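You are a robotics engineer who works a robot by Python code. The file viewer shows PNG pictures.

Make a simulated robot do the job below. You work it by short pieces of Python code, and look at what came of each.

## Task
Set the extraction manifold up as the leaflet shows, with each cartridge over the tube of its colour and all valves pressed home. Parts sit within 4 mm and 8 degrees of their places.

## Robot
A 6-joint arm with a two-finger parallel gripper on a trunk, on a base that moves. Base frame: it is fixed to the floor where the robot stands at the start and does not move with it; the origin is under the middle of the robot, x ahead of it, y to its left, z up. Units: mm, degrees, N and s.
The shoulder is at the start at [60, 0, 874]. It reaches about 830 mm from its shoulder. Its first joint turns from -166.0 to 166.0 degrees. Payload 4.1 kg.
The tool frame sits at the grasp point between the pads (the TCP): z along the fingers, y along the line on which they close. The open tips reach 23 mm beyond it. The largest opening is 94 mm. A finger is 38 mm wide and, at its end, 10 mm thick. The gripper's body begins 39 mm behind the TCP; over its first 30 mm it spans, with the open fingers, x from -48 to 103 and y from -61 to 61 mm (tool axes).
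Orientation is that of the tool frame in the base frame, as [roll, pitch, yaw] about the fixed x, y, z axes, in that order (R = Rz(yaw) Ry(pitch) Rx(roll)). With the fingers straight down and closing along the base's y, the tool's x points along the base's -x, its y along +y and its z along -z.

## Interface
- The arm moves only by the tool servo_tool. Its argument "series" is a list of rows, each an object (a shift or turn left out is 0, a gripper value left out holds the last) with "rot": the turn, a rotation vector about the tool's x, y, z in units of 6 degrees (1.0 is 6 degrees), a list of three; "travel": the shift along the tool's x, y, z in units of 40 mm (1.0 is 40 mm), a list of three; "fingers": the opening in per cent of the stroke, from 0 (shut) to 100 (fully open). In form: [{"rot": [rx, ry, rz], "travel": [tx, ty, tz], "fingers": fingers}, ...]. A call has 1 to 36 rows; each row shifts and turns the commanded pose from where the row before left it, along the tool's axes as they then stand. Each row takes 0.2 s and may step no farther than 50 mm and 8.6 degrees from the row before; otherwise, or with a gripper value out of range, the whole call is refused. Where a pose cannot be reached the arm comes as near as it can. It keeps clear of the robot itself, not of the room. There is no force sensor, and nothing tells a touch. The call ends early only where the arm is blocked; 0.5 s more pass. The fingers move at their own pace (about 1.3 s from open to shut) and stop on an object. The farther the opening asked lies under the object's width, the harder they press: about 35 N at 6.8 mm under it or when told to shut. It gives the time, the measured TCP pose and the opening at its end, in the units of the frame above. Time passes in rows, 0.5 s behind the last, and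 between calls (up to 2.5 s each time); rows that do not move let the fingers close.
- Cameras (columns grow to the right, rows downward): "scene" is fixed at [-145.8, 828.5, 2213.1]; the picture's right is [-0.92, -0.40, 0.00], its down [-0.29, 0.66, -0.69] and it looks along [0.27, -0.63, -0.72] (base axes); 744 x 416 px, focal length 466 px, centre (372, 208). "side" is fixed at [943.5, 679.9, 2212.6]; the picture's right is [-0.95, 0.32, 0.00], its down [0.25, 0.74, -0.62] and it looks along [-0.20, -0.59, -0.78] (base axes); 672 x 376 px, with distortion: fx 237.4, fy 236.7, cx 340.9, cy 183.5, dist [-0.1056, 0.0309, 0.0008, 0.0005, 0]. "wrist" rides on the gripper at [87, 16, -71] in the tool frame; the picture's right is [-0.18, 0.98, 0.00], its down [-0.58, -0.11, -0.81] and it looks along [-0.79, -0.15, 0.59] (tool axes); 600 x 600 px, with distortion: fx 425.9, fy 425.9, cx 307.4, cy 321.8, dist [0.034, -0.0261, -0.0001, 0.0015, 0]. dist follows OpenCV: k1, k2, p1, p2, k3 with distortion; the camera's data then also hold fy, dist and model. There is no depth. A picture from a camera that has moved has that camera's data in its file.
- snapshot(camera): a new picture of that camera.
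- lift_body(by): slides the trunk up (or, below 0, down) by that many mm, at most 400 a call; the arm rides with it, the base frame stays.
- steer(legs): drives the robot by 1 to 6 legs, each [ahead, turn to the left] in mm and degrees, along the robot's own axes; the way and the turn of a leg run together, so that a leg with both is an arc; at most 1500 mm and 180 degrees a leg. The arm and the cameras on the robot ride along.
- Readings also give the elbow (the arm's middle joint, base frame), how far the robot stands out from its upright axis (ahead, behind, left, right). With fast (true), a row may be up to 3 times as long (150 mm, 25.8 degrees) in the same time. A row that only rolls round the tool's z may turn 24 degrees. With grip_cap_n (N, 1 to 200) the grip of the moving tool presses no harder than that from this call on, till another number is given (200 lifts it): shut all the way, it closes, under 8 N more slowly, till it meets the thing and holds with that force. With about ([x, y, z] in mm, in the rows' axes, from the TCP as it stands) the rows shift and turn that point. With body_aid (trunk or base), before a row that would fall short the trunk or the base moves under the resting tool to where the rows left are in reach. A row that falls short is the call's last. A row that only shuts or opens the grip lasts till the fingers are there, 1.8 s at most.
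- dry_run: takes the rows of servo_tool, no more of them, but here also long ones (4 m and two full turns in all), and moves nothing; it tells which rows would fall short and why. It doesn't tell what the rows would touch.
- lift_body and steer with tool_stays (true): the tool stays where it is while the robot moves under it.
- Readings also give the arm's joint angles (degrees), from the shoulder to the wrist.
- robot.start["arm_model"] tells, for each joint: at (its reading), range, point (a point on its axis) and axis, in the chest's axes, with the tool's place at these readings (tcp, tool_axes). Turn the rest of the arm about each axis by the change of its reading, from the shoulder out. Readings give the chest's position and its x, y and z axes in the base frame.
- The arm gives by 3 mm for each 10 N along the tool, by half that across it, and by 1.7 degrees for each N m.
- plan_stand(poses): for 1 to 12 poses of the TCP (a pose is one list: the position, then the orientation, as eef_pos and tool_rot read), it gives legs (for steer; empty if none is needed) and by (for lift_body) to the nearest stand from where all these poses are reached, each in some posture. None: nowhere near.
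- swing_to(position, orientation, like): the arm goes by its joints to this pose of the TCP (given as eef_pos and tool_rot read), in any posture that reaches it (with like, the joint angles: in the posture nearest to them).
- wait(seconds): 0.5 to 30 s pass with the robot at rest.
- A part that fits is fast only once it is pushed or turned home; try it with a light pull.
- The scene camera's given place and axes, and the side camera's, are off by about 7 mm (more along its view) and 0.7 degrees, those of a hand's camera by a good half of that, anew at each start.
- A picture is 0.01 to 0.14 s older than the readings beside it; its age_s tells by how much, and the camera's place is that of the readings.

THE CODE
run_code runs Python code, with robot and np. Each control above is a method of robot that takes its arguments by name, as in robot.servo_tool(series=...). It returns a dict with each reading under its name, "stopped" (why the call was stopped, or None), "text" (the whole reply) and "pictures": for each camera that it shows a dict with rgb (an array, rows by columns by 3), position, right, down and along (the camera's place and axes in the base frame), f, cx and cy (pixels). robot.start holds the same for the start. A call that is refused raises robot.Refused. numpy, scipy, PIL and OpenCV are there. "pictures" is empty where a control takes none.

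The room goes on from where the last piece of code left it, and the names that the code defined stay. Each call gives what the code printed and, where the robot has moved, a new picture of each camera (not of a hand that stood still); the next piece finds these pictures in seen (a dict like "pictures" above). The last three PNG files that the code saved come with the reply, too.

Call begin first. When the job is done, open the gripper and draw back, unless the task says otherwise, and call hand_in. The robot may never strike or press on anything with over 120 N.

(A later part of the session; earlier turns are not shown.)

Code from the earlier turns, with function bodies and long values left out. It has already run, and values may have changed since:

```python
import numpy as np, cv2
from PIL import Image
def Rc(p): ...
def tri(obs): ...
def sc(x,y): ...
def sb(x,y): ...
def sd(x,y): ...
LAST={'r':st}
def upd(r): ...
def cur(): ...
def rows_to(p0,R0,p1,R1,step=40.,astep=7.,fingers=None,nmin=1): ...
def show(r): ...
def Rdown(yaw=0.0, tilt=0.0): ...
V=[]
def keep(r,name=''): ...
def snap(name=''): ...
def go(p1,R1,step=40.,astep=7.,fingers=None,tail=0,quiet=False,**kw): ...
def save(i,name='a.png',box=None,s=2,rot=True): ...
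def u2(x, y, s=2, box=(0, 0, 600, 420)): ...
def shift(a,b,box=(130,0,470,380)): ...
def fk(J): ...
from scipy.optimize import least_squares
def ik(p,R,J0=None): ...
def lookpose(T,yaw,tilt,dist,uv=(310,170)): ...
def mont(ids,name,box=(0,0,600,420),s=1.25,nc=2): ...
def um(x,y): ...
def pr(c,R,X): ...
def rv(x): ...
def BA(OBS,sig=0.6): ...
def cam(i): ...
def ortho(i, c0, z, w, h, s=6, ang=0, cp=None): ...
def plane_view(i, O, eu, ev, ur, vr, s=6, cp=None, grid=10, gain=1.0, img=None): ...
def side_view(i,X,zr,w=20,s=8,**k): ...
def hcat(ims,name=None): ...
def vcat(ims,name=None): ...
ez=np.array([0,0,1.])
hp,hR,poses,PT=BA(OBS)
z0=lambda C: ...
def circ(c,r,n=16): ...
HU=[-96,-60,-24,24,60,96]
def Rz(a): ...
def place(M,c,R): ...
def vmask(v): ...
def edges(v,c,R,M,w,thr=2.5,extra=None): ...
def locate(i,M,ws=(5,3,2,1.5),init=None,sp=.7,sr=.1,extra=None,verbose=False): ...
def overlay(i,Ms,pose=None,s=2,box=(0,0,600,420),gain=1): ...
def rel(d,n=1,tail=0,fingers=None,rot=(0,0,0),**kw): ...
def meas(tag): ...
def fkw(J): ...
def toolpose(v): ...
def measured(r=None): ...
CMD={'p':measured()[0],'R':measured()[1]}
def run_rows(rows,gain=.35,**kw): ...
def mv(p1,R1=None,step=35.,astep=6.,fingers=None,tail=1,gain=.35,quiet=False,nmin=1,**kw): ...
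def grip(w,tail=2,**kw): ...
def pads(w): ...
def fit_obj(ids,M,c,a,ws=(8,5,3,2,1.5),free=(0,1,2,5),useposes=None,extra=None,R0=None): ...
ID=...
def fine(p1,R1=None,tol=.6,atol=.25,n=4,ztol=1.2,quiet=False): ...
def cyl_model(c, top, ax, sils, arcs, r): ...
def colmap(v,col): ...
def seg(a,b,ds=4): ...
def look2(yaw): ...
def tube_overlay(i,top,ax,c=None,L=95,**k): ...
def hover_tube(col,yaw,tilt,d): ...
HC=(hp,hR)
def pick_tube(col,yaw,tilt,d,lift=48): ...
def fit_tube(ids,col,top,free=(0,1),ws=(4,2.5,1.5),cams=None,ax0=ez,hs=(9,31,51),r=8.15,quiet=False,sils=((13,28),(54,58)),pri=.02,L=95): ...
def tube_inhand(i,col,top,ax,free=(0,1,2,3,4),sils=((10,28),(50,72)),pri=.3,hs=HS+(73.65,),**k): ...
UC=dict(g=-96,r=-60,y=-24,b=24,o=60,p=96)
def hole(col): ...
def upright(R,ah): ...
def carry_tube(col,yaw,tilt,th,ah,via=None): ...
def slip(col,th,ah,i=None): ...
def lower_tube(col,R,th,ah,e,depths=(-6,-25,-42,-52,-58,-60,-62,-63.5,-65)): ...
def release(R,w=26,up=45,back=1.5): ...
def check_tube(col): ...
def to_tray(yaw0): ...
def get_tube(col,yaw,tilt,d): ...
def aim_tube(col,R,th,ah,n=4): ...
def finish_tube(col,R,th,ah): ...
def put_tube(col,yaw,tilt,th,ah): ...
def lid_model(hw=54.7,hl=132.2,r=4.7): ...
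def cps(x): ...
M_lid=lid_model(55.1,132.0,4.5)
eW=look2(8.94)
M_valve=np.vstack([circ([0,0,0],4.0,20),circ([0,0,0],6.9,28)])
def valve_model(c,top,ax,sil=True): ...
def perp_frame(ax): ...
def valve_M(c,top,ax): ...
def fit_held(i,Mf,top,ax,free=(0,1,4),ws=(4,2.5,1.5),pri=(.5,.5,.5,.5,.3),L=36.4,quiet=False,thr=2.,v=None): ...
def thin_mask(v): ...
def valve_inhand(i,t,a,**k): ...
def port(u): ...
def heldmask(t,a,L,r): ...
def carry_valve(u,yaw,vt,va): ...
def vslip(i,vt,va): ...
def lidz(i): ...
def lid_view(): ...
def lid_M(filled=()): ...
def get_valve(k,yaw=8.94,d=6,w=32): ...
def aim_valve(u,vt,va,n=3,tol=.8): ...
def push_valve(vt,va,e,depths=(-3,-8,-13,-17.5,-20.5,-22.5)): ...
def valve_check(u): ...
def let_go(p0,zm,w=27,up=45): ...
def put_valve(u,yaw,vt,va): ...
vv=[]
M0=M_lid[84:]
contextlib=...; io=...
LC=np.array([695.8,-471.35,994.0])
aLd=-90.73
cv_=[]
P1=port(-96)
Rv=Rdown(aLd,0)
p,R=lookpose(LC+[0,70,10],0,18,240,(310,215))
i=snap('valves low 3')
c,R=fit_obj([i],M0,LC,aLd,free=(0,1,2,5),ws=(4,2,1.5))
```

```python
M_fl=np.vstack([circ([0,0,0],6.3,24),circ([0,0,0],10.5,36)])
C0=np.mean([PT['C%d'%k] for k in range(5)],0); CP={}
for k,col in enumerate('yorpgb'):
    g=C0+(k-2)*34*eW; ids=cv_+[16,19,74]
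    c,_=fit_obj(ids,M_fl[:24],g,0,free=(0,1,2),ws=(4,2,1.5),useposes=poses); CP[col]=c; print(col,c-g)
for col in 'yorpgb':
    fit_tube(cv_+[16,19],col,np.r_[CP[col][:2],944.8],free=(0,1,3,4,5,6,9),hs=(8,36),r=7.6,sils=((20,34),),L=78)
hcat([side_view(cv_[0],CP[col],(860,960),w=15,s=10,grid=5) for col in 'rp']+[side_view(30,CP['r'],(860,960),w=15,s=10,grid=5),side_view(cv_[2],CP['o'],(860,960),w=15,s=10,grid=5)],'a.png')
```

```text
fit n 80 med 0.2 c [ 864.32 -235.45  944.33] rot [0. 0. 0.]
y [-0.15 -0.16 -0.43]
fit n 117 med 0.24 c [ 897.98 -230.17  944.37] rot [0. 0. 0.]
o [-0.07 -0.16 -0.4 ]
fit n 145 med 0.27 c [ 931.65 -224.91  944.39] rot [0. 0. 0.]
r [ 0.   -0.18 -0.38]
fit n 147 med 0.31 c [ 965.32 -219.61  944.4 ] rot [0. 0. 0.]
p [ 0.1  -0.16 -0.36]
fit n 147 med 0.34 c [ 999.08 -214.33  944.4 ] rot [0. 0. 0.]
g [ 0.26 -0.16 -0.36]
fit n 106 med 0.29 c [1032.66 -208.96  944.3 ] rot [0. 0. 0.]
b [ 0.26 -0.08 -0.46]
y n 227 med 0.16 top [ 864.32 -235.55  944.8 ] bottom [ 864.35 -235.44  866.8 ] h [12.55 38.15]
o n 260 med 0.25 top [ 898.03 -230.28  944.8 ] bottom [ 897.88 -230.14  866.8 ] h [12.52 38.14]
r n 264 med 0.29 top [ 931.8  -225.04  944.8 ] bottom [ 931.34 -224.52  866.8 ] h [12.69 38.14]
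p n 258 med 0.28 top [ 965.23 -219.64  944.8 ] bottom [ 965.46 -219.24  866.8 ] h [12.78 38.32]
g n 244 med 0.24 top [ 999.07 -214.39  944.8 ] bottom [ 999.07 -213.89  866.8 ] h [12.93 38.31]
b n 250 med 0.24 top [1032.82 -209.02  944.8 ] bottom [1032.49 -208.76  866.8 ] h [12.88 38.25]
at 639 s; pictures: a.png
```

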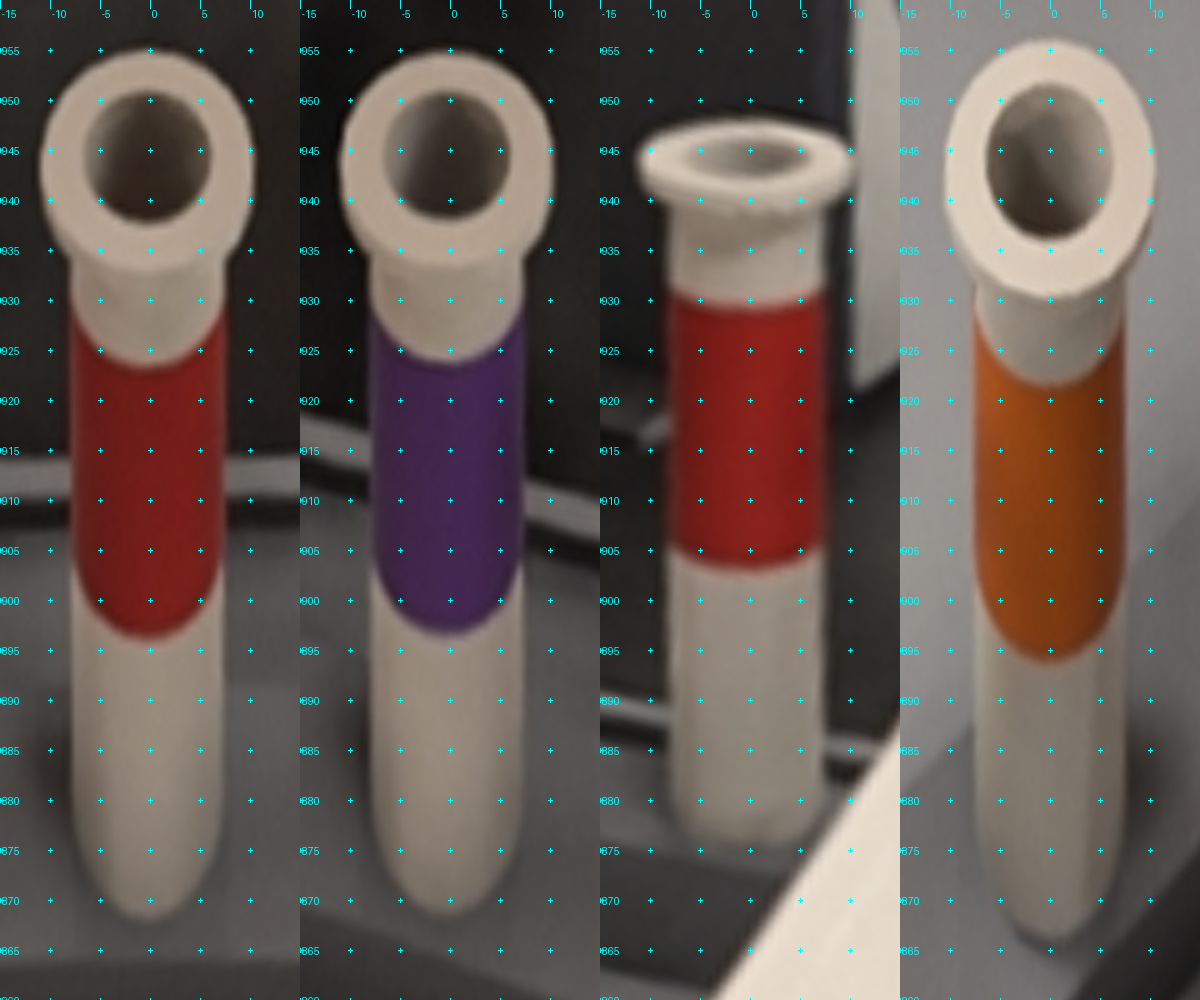

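```python
for col in CP: CP[col][2]=944.4
CH_=(12.35,37.8)
def cart_fit(i,col,top,ax,cp=HC,free=(0,1,4),ws=(4,2.5,1.5),pri=(.5,.5,.5,.5,.1),quiet=False,L=78):
    free=list(free); y=np.zeros(len(free)); pri=np.array(pri)[free]; vg=thin_mask(V[i]); vc=dict(colmap(V[i],col))
    if col!='g': vc['mask']=vg['mask']
    def par(y):
        x=np.zeros(5);x[free]=y; return top+x[:3],rv([x[3],x[4],0])@ax
    def Ms(y):
        t,a=par(y)
        return (np.vstack([place(M_fl[:24],t,perp_frame(a)),cyl_model(cp[0],t,a,[(44,62)],[],7.6)]),cyl_model(cp[0],t,a,[(26,36)],list(CH_),7.65))
    for w in ws:
        E=[edges(v_,*cp,m,w,thr=th_) for v_,m,th_ in zip((vg,vc),Ms(y),(2.5,3))]
        f=lambda y:np.concatenate([((pr(*cp,m[e_[0],:3])-e_[1][e_[0]])*e_[2][e_[0]]).sum(1) for m,e_ in zip(Ms(y),E)]+[y*pri])
        s=least_squares(f,y,loss='soft_l1',f_scale=.4); y=s.x
    t,a=par(y)
    if not quiet: print('cart n',[e_[0].sum() for e_ in E],'med',np.median(np.abs(s.fun)).round(2),'top',t,'tip',t-L*a)
    return t,a
def cart_M(c,t,a): return np.vstack([place(M_fl,t,perp_frame(a)),cyl_model(c,t,a,[(3,64)],list(CH_),7.65),seg(t-68*a,t-78*a,1)])
def get_cart(col,yaw=8.94,tilt=0,d=0,h=12,w=34):
    Rg=Rdown(yaw,tilt); p=CP[col]-d*look2(yaw)
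    mv(p+[-25 if tilt else -10,0,110],Rg,fingers=w/.94,tail=1,quiet=True); mv(p+[0,0,42],Rg,step=22,tail=1,quiet=True); fine(p+[0,0,42],Rg,n=1,tol=1,atol=.5)
    i=snap('C hover'); c,_=fit_obj([i],M_fl[:24],CP[col],0,free=(0,1),ws=(6,3,2))
    overlay(i,[cart_M(cam(i)[0],CP[col],ez)],s=1.5).save('b.png')
    if np.linalg.norm(c-CP[col])>2.2: raise Exception('cartridge moved')
    mv(p+[0,0,h],Rg,step=8,quiet=True); fine(p+[0,0,h],Rg,n=3,ztol=1,tol=.7,atol=.4)
    i=snap('C at'); c,_=fit_obj([i],M_fl[:24],CP[col],0,free=(0,1),ws=(6,3,2))
    if np.linalg.norm(c-CP[col])>2.7: raise Exception('cartridge moved')
    r=grip(0,tail=3,grip_cap_n=28); i=snap('C grip'); q,Q=toolpose(V[i]); ct=Q.T@(CP[col]-q); ca=Q.T@ez; print('exp',ct,ct-78*ca)
    if not 17<r['grip_width']<22: raise Exception('grip width')
    mv(CMD['p']+[0,0,22],Rg,step=5,tail=2,quiet=True); i=snap('C lifted')
    ct,ca=cart_fit(i,col,ct,ca,ws=(6,3,2,1.5))
    overlay(i,[cart_M(hp,ct,ca)],ID,s=3,box=(170,40,430,380)).save('c.png'); return i,ct,ca
mv([760,-300,1110],Rdown(5,0),tail=0,quiet=True,gain=0)
i,ct,ca=get_cart('p')
c0=hp-ct; c0-=ca*(c0@ca); c0/=np.linalg.norm(c0)
plane_view(i,ct,np.cross(ca,c0),ca,(-20,20),(-100,15),10,cp=HC,gain=1.3,grid=5).save('a.png')
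```

```text
fine 1 t 644.5 err [ 0.25 -0.23  1.08] aerr [-0.04 -0.03  0.22]
fit n 26 med 0.35 c [ 965.45 -219.13  944.4 ] rot [0. 0. 0.]
fine 0 t 645.8 err [-0.67 -0.06  0.85] aerr [-0.03  0.03  0.22]
fit n 19 med 0.24 c [ 965.06 -219.15  944.4 ] rot [0. 0. 0.]
grip 19.6 t 647.4 e [-0.11 -0.18 -0.06]
exp [-0.44  0.13 12.61] [-0.49  0.28 90.61]
cart n [np.int64(54), np.int64(41)] med 0.33 top [-0.17  0.44 12.61] tip [-0.53  0.59 90.61]
at 649 s; pictures: scene, wrist, side, b.png, c.png, a.png
```

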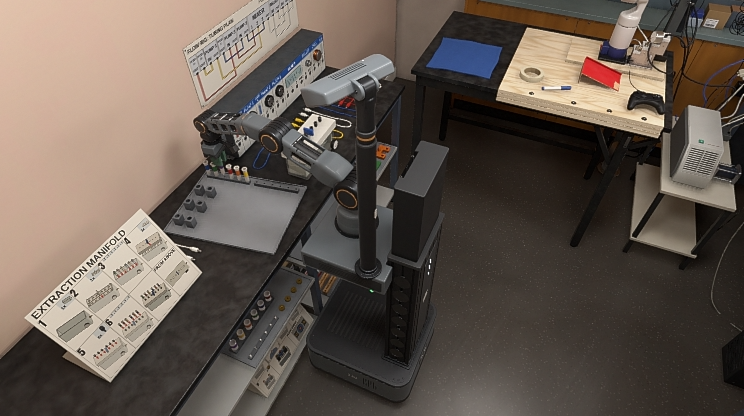

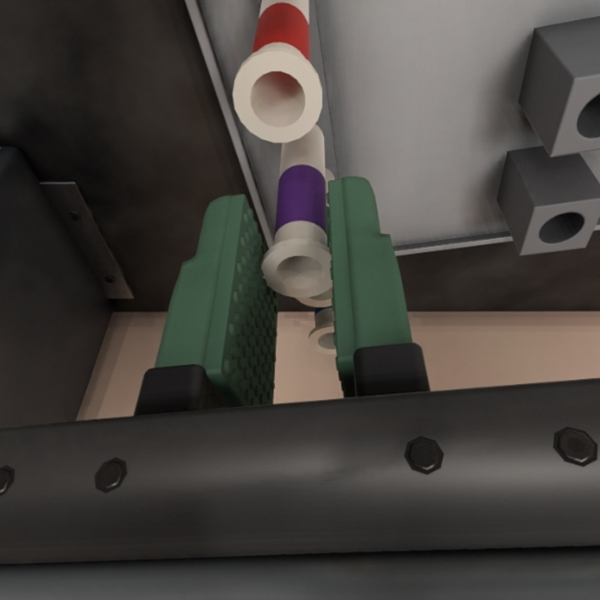

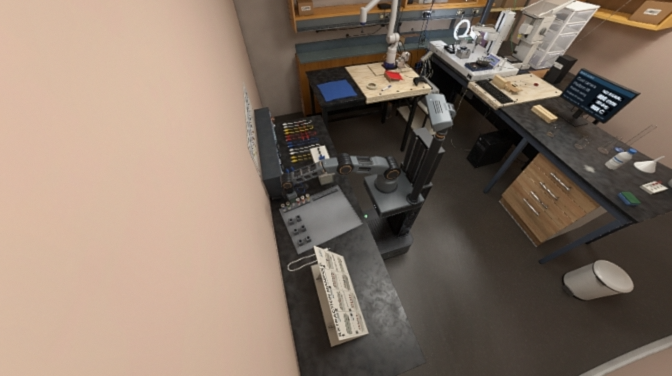

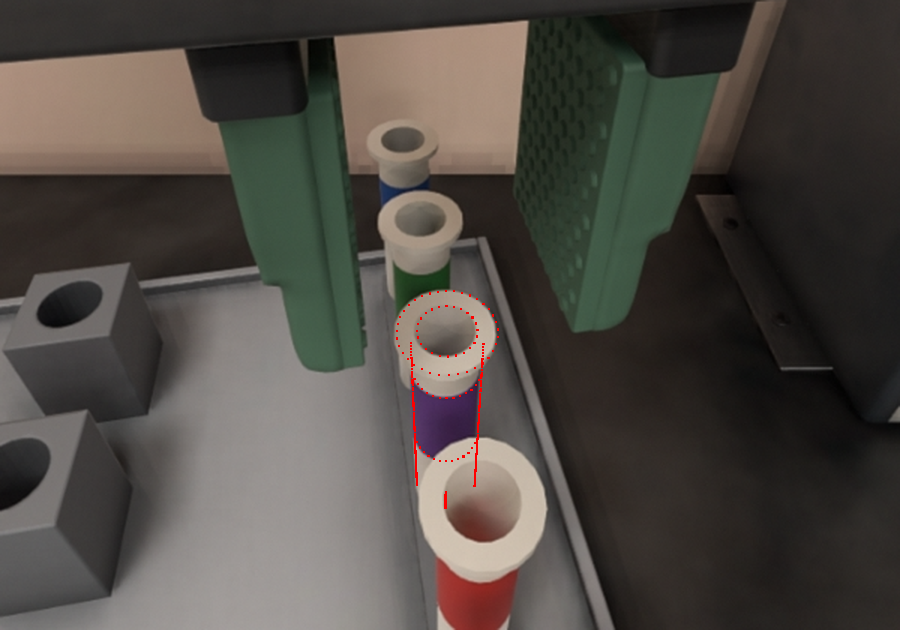

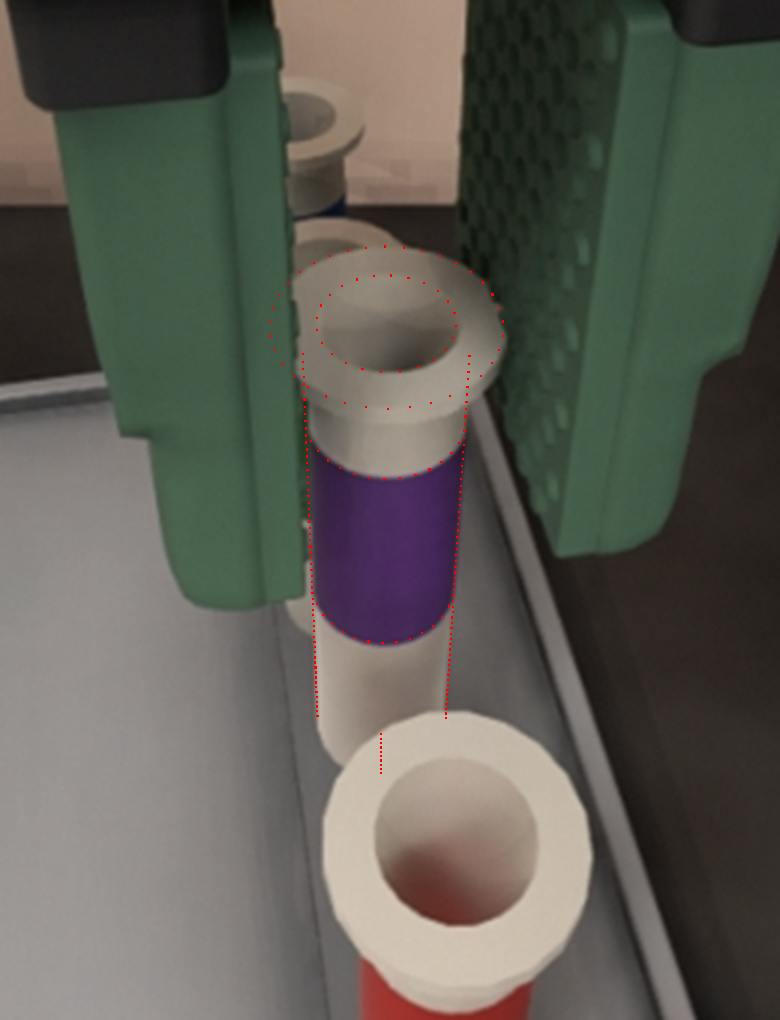

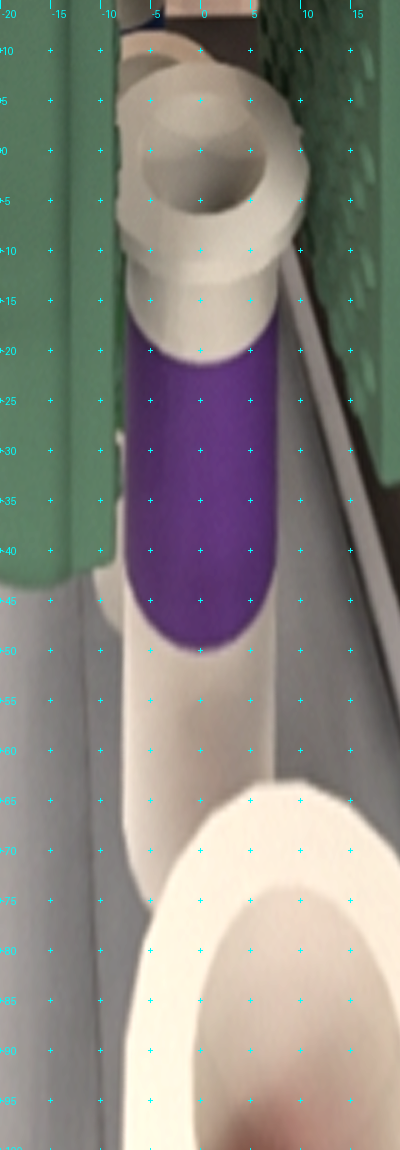

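```python
def lift_cart():
    p=CMD['p'].copy(); mv([p[0]-(14 if p[0]>985 else 3),p[1],1060],step=12,tail=0,quiet=True,gain=0)
lift_cart(); mv([850,-290,1150],Rdown(-30,0),step=22,astep=5,tail=3)
i=snap('C free'); ct,ca=cart_fit(i,'p',ct,ca,free=(0,1,3,4),pri=(.5,.5,.5,.1,.1))
overlay(i,[cart_M(hp,ct,ca)],ID,s=4,box=(210,80,400,330),gain=1.3).save('c.png')
c0=hp-ct; c0-=ca*(c0@ca); c0/=np.linalg.norm(c0)
plane_view(i,ct,np.cross(ca,c0),ca,(-20,20),(-100,15),10,cp=HC,gain=1.3,grid=5).save('a.png')
```

```text
t 653.0 at [ 850.68 -290.36 1149.27] err [ 0.68 -0.36 -0.73] aerr [-0.05  0.13 -0.19] grip 19.6 trunk 47.0
cart n [np.int64(52), np.int64(44)] med 0.2 top [-0.13  0.16 12.61] tip [-0.15  0.9  90.6 ]
at 653 s; pictures: scene, wrist, side, c.png, a.png
```

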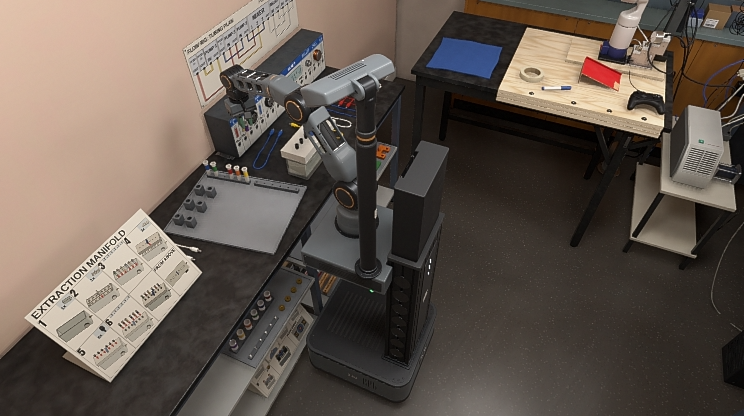

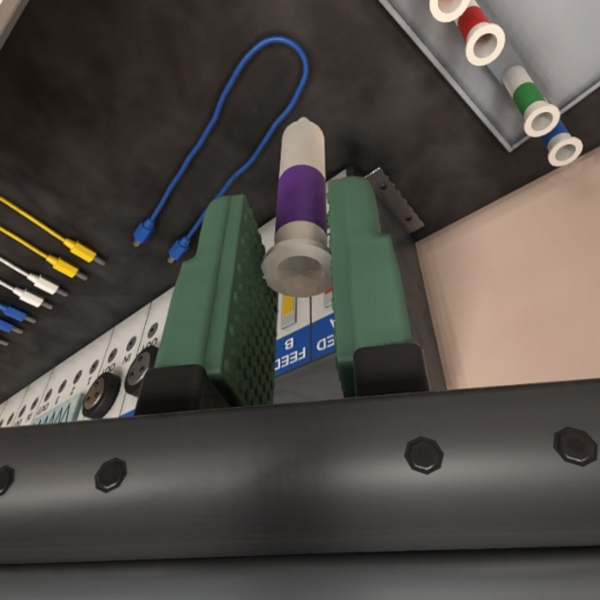

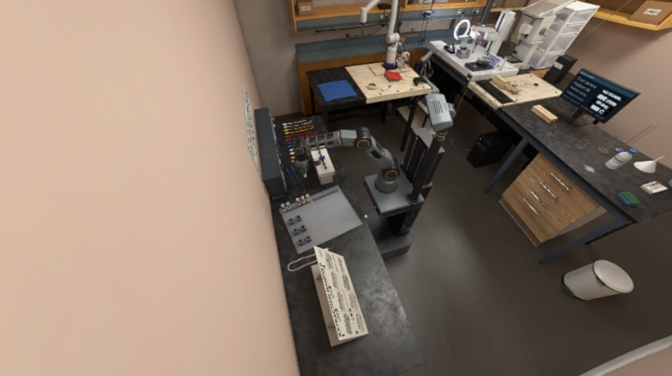

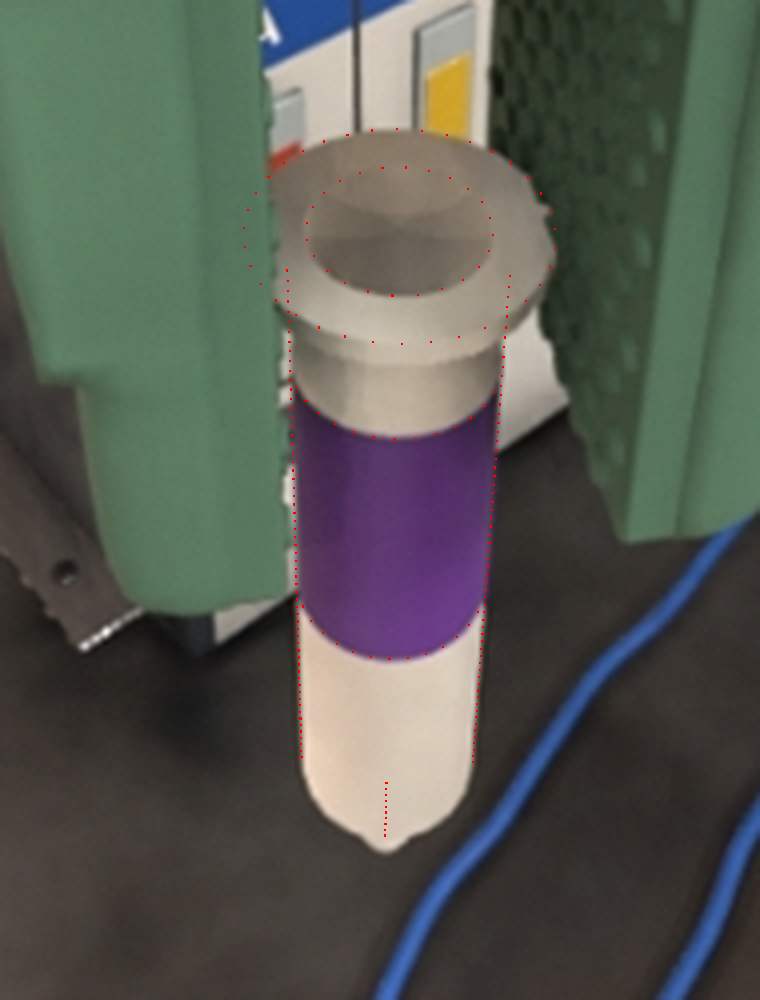

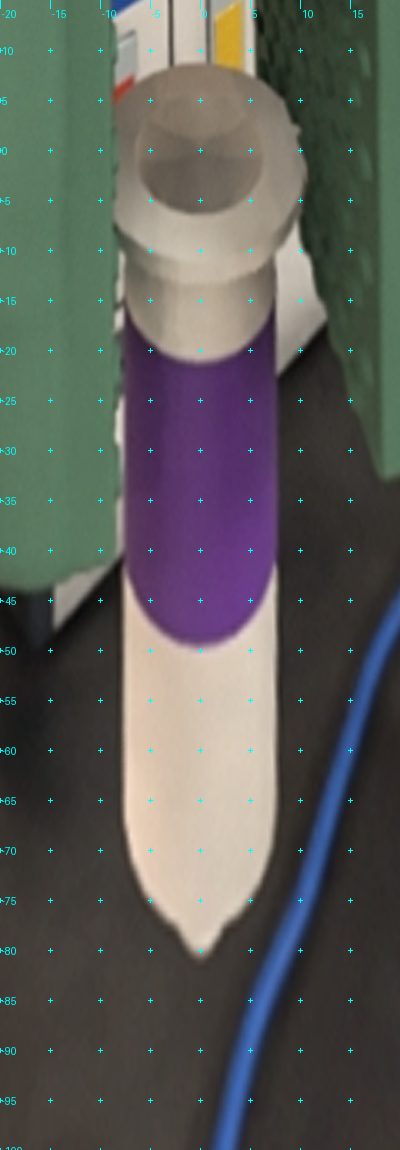

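```python
def cart_fit(i,col,top,ax,cp=HC,free=(0,1,3,4),ws=(4,2.5,1.5),pri=(.5,.5,.5,.1,.1),quiet=False,L=78,tip=False):
    free=list(free); y=np.zeros(len(free)); pri=np.array(pri)[free]; vg=thin_mask(V[i]); vc=dict(colmap(V[i],col))
    if col!='g': vc['mask']=vg['mask']
    else: vg['mask']=vg['mask']&~heldmask(top-8*ax,ax,70,44)
    def par(y):
        x=np.zeros(5);x[free]=y; return top+x[:3],rv([x[3],x[4],0])@ax
    def Ms(y):
        t,a=par(y)
        return (np.vstack([place(M_fl[:24],t,perp_frame(a)),cyl_model(cp[0],t,a,[(44,62)],[(78,1.55,30),(BB,7.6,55)] if tip else [],7.6)]),cyl_model(cp[0],t,a,[(26,36)],list(CH_),7.65))
    for w in ws:
        E=[edges(v_,*cp,m,w,thr=th_) for v_,m,th_ in zip((vg,vc),Ms(y),(2.5,3))]
        f=lambda y:np.concatenate([((pr(*cp,m[e_[0],:3])-e_[1][e_[0]])*e_[2][e_[0]]).sum(1) for m,e_ in zip(Ms(y),E)]+[y*pri])
        s=least_squares(f,y,loss='soft_l1',f_scale=.4); y=s.x
    t,a=par(y)
    if not quiet: print('cart n',[int(e_[0].sum()) for e_ in E],'med',np.median(np.abs(s.fun)).round(2),'top',t,'tip',t-L*a)
    return t,a
for BB in (63,63.5,64,64.5,65): print(BB,end=' '); cart_fit(i,'p',ct,ca,tip=True)
BB=64
ZV=1014.6
def vtop(col): return np.r_[port(UC[col])[:2],ZV]
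def aim_cart(col,ct,ca,n=3,tol=.7):
    for k in range(n):
        i=snap('over valve'); t,a=cart_fit(i,col,ct,ca,quiet=k>0)
        with contextlib.redirect_stdout(io.StringIO()): c,_=fit_obj([i],np.vstack([M_valve[:20],M_valve[:20],M_valve[20:]]),vtop(col),0,free=(0,1),ws=(4,2.5,1.5),extra=heldmask(t,a,70,46)|heldmask(t,a,78,14))
        pp,Q=toolpose(V[i]); e=pp+Q@(t-78*a)-c; q,Qm=measured(); e2=q+Qm@(t-78*a)-vtop(col); print('aim',e,'by readings',e2,'axis',Q@a)
        e=.7*e+.3*e2
        if np.linalg.norm(e[:2])<tol or k==n-1 or np.linalg.norm(e[:2])>5: break
        mv(CMD['p']-.8*np.r_[e[:2],0],tail=2,gain=0,quiet=True)
    overlay(i,[place(M_valve,c,np.eye(3)),place(cart_M(hp,t,a),pp,Q)],s=4,box=(210,20,400,310),gain=1.4).save('a.png')
    return t,a,e
def carry_cart(col,ct,ca,tilt=0):
    R=upright(Rdown(aLd,tilt),ca); q=vtop(col)-R@(ct-78*ca)
    zc=q[2]+30
    mv(np.r_[q[:2]+[45,25],zc+8],R,step=22,astep=5,tail=0,quiet=True,gain=0)
    mv(q+[0,0,30],R,step=15,tail=1,quiet=True); mv(q+[0,0,11],R,step=8,tail=1,quiet=True); fine(q+[0,0,11],R,n=2,tol=.8,atol=.4)
    return aim_cart(col,ct,ca)
ct,ca=cart_fit(i,'p',ct,ca,tip=True)
ct,ca,e=carry_cart('p',ct,ca)
```

```text
63 cart n [66, 44] med 0.22 top [-0.11  0.16 12.61] tip [-0.17  0.9  90.6 ]
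63.5 cart n [66, 44] med 0.21 top [-0.11  0.16 12.61] tip [-0.2  0.9 90.6]
64 cart n [68, 44] med 0.21 top [-0.1   0.16 12.61] tip [-0.24  0.88 90.6 ]
64.5 cart n [68, 44] med 0.19 top [-0.1   0.16 12.61] tip [-0.37  0.85 90.6 ]
65 cart n [68, 44] med 0.21 top [-0.11  0.16 12.61] tip [-0.44  0.84 90.6 ]
cart n [68, 44] med 0.21 top [-0.1   0.16 12.61] tip [-0.24  0.88 90.6 ]
fine 0 t 658.3 err [-0.56  0.48  0.47] aerr [ 0.    0.   -0.07]
cart n [54, 45] med 0.2 top [-0.24  0.14 12.61] tip [-0.02  0.93 90.6 ]
aim [-0.5   0.57 11.45] by readings [-0.51  0.7  11.47] axis [-0. -0.  1.]
aim [-0.44  0.79 11.86] by readings [-0.27  0.49 11.94] axis [-0. -0.  1.]
aim [-0.25 -0.32 11.51] by readings [-0.26 -0.36 11.69] axis [-0. -0.  1.]
at 660 s; pictures: scene, wrist, side, a.png
```

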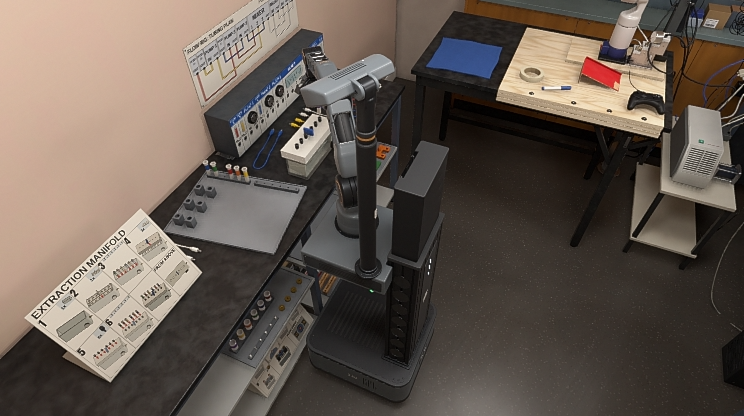

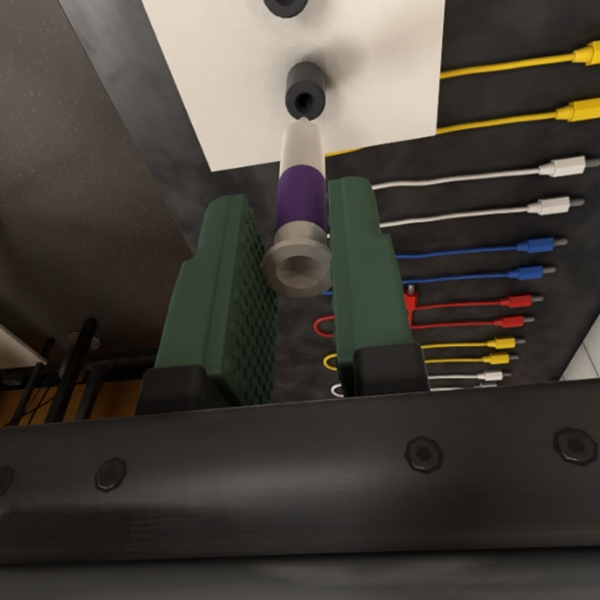

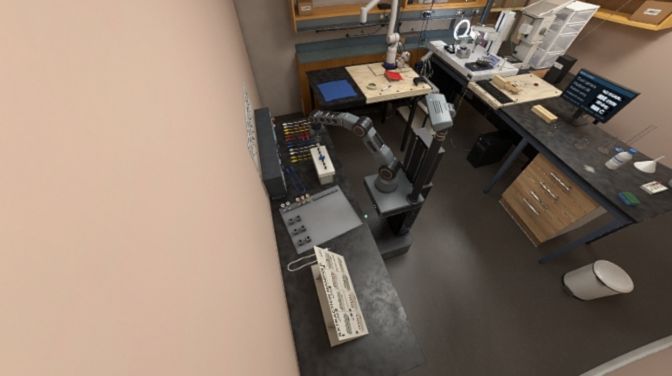

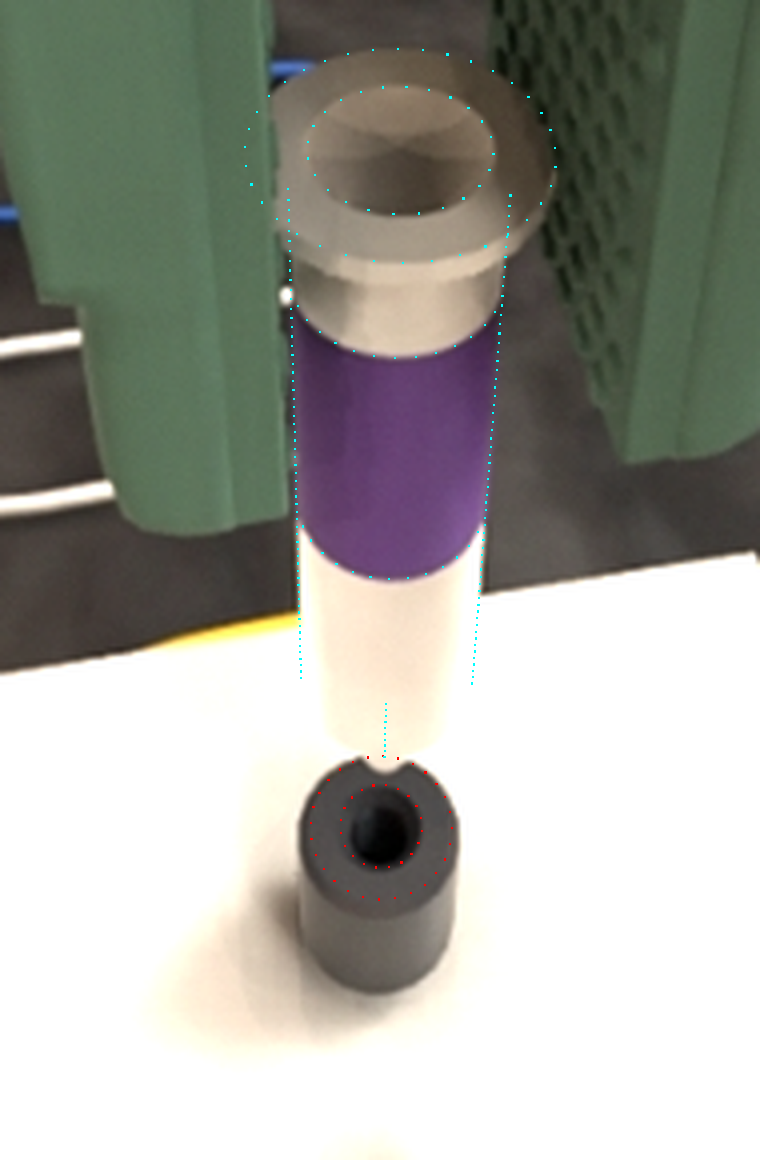

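```python
print(measured(), CMD, ct, ca, e)
```

```text
(array([ 694.16, -567.85, 1116.9 ]), array([[ 0.01,  1.  , -0.01],
       [ 1.  , -0.01,  0.  ],
       [ 0.  , -0.01, -1.  ]])) {'p': array([ 694.91, -568.02, 1116.49]), 'R': array([[ 0.01,  1.  , -0.01],
       [ 1.  , -0.01,  0.  ],
       [ 0.  , -0.01, -1.  ]])} [-0.22  0.08 12.61] [-0.   -0.01 -1.  ] [-0.26 -0.33 11.56]
at 660 s; pictures: none, as the robot has not moved
```

```python
print(BB, CH_)
i=snap('pre purple'); save(i,'a.png',box=(0,0,600,600),s=1.5)
t,a=cart_fit(i,'p',ct,ca)
pp,Q=toolpose(V[i])
overlay(i,[place(M_valve,vtop('p'),np.eye(3)),place(cart_M(hp,t,a),pp,Q)],s=4,box=(210,20,400,310),gain=1.4).save('b.png')
save(i,'c.png',box=(240,20,380,160),s=6)
```

```text
64 (12.35, 37.8)
cart n [55, 45] med 0.22 top [-0.25  0.14 12.61] tip [ 0.03  0.97 90.6 ]
at 660 s; pictures: a.png, b.png, c.png
```

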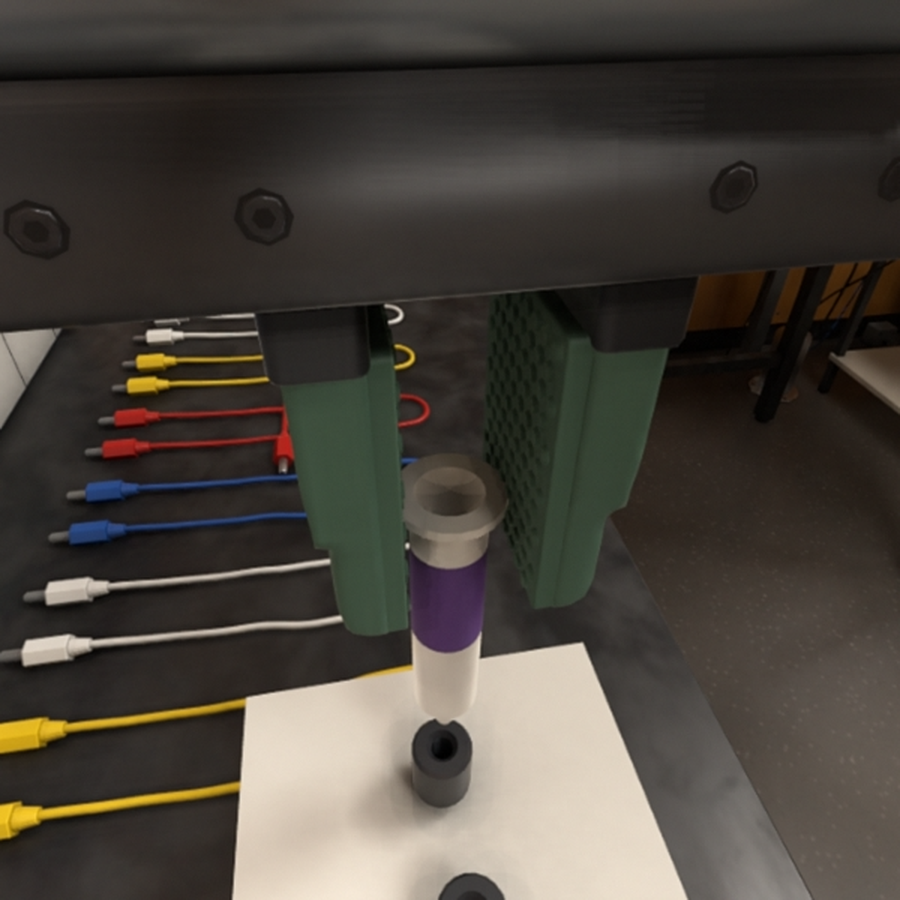

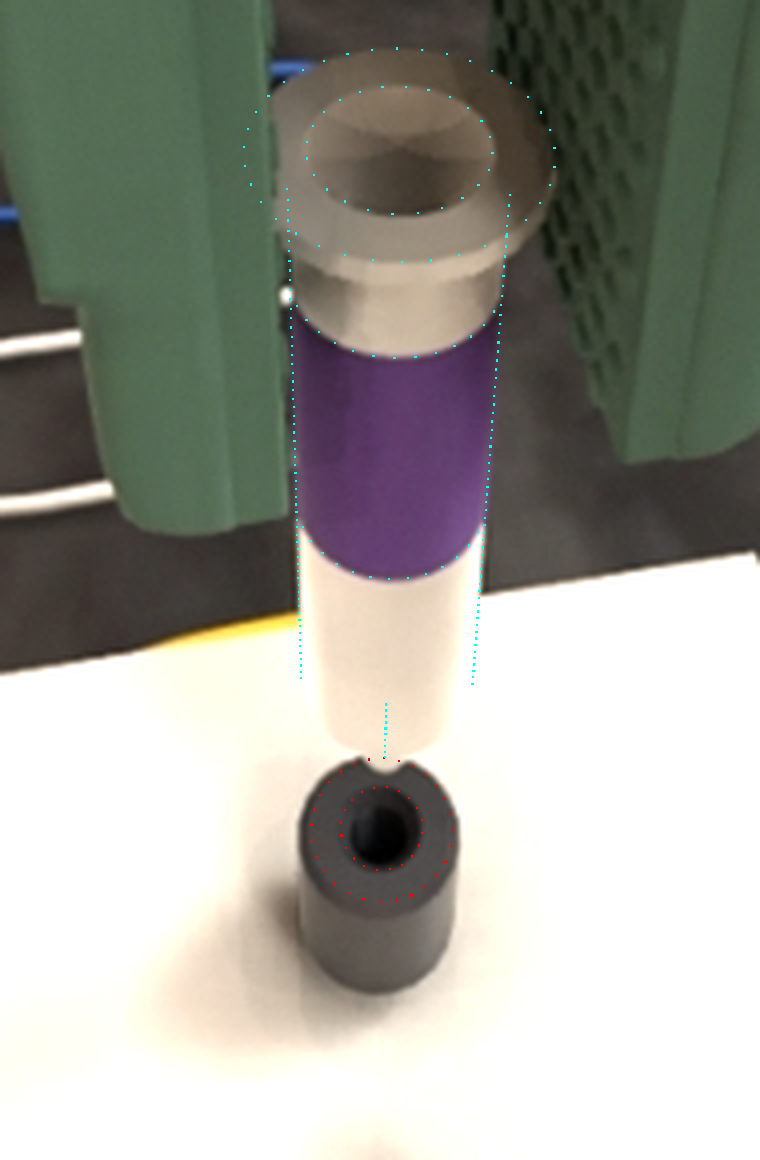

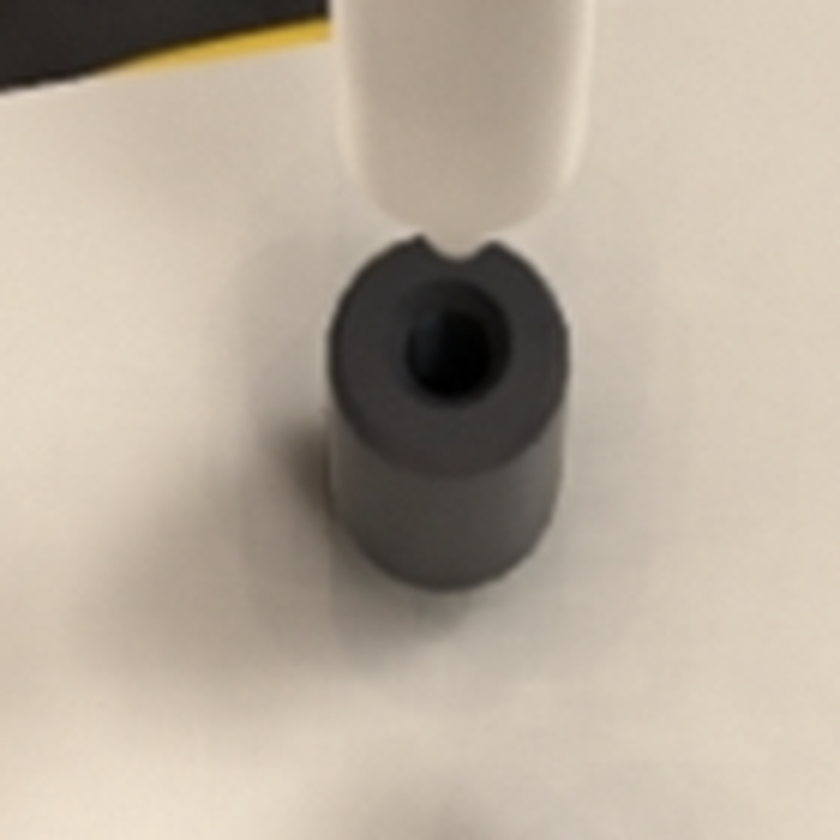

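```python
def lower_cart(e,depths=(3,-2,-6,-9.5),p0=None):
    ids=[]
    if p0 is None:
        q,Q=measured(); p0=CMD['p']-np.r_[.7*e[:2],0]; p0[2]=q[2]-e[2]; CMD['p'][2]=(CMD['p'][2]+q[2])/2
    for dz in depths:
        mv(p0+[0,0,dz],step=3,tail=2,gain=0,quiet=True); i=snap('push'); ids.append(i); m=measured()[0]-p0
        print('cmd',dz,'meas',m,'stop',LAST['r']['stopped'],'grip',LAST['r']['grip_width'])
        if m[2]-dz>2.5: break
    return p0,m[2],ids
def strip(ids,name='c.png',box=(230,20,390,320),s=3):
    ims=[Image.fromarray(V[i]['rgb']).crop(box).resize((int((box[2]-box[0])*s),int((box[3]-box[1])*s)),Image.BICUBIC) for i in ids]
    W=sum(m.width for m in ims); o=Image.new('RGB',(W,ims[0].height)); x=0
    for m in ims: o.paste(m,(x,0)); x+=m.width
    o.save(name)
p0,zm,ids=lower_cart(e)
strip(ids,box=(230,190,390,470),s=2.5)
for i in ids: cart_fit(i,'p',ct,ca)
```

```text
cmd 3 meas [-0.72  0.59  2.69] stop None grip 19.6
cmd -2 meas [-0.76  0.32 -1.59] stop None grip 19.6
cmd -6 meas [-0.49  0.33 -5.83] stop None grip 19.6
cmd -9.5 meas [-0.59  0.85 -9.62] stop None grip 19.6
cart n [53, 45] med 0.24 top [-0.23  0.13 12.61] tip [-0.04  0.94 90.6 ]
cart n [59, 45] med 0.22 top [-0.22  0.12 12.61] tip [-0.04  0.94 90.6 ]
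cart n [58, 45] med 0.21 top [-0.23  0.15 12.61] tip [-0.04  0.94 90.6 ]
cart n [58, 44] med 0.22 top [-0.22  0.15 12.61] tip [-0.04  0.96 90.6 ]
at 664 s; pictures: scene, wrist, side, c.png
```

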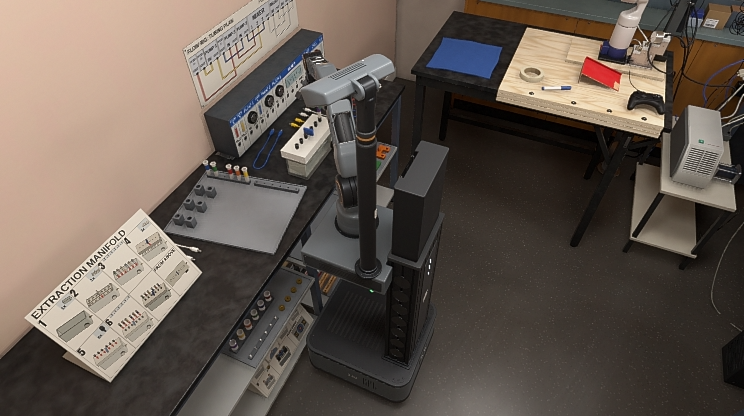

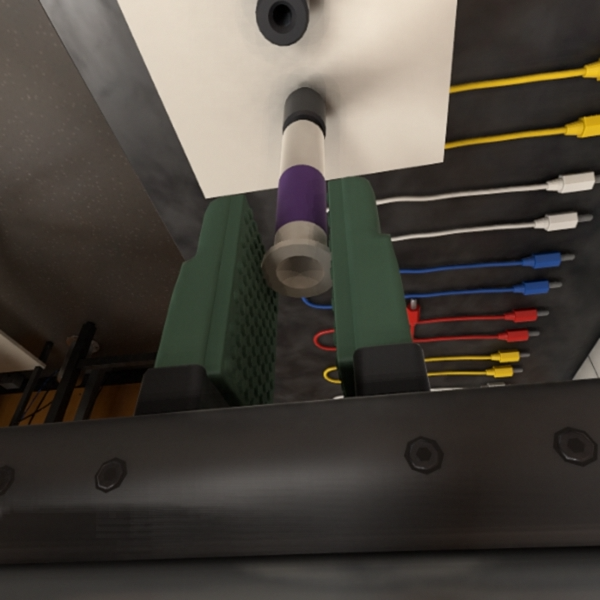

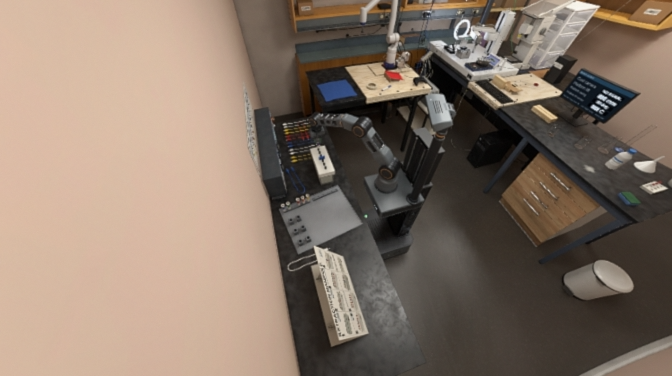

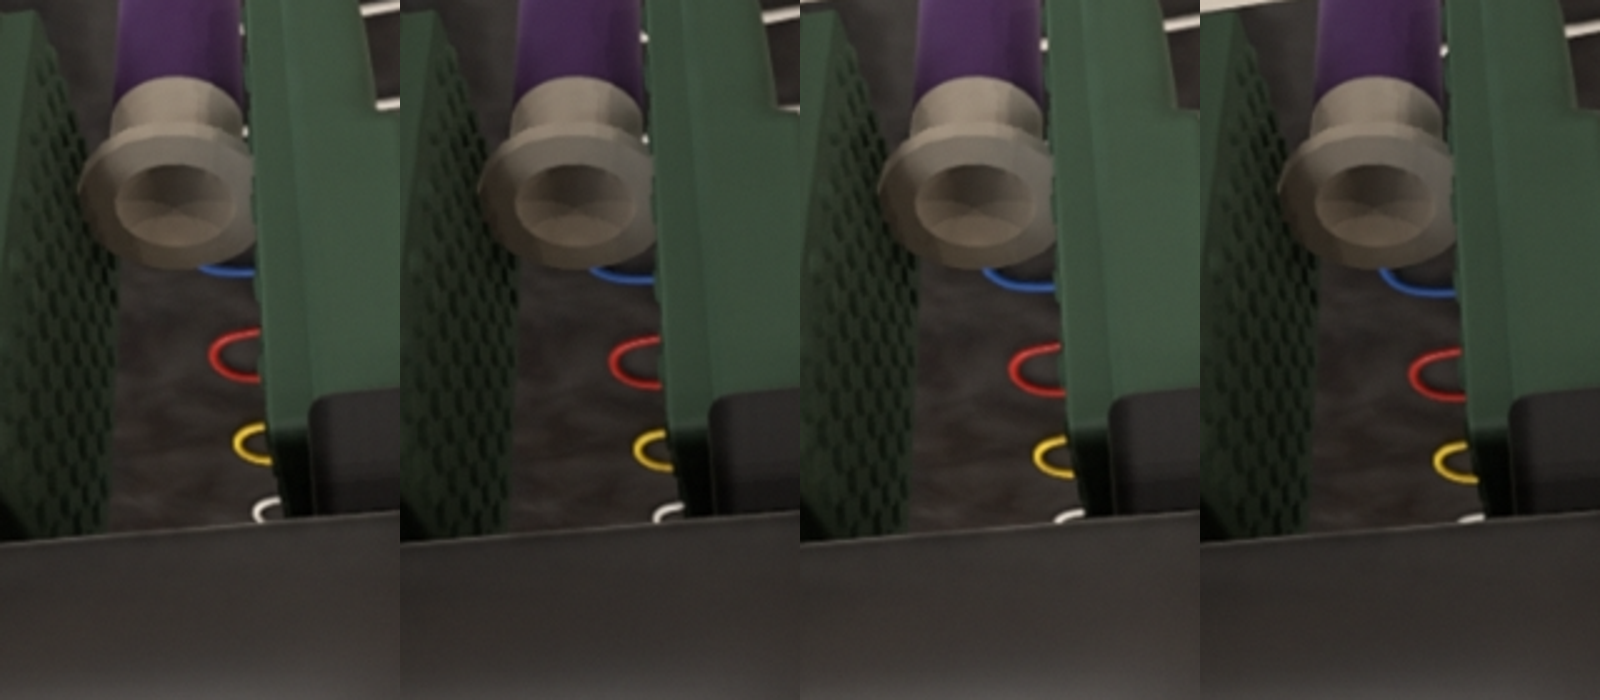

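```python
def strip(ids,name='c.png',box=(240,60,380,310),s=3):
    ims=[Image.fromarray(V[i]['rgb']).crop(box).rotate(180).resize((int((box[2]-box[0])*s),int((box[3]-box[1])*s)),Image.BICUBIC) for i in ids]
    W=sum(m.width for m in ims); o=Image.new('RGB',(W,ims[0].height)); x=0
    for m in ims: o.paste(m,(x,0)); x+=m.width
    o.save(name)
p0,zm,ids2=lower_cart(e,(-12,-14),p0)
strip(ids[-2:]+ids2)
for i in ids2: cart_fit(i,'p',ct,ca,free=(0,1,2,3,4),pri=(.5,.5,.05,.1,.1))
```

```text
cmd -12 meas [ -0.58   0.3  -12.03] stop None grip 19.6
cmd -14 meas [ -0.74   0.2  -12.03] stop None grip 19.6
cart n [59, 44] med 0.22 top [ 0.19  0.2  12.19] tip [-0.02  0.98 90.19]
cart n [59, 42] med 0.24 top [ 0.21  0.27 12.14] tip [ 0.02  0.94 90.14]
at 665 s; pictures: scene, wrist, side, c.png
```

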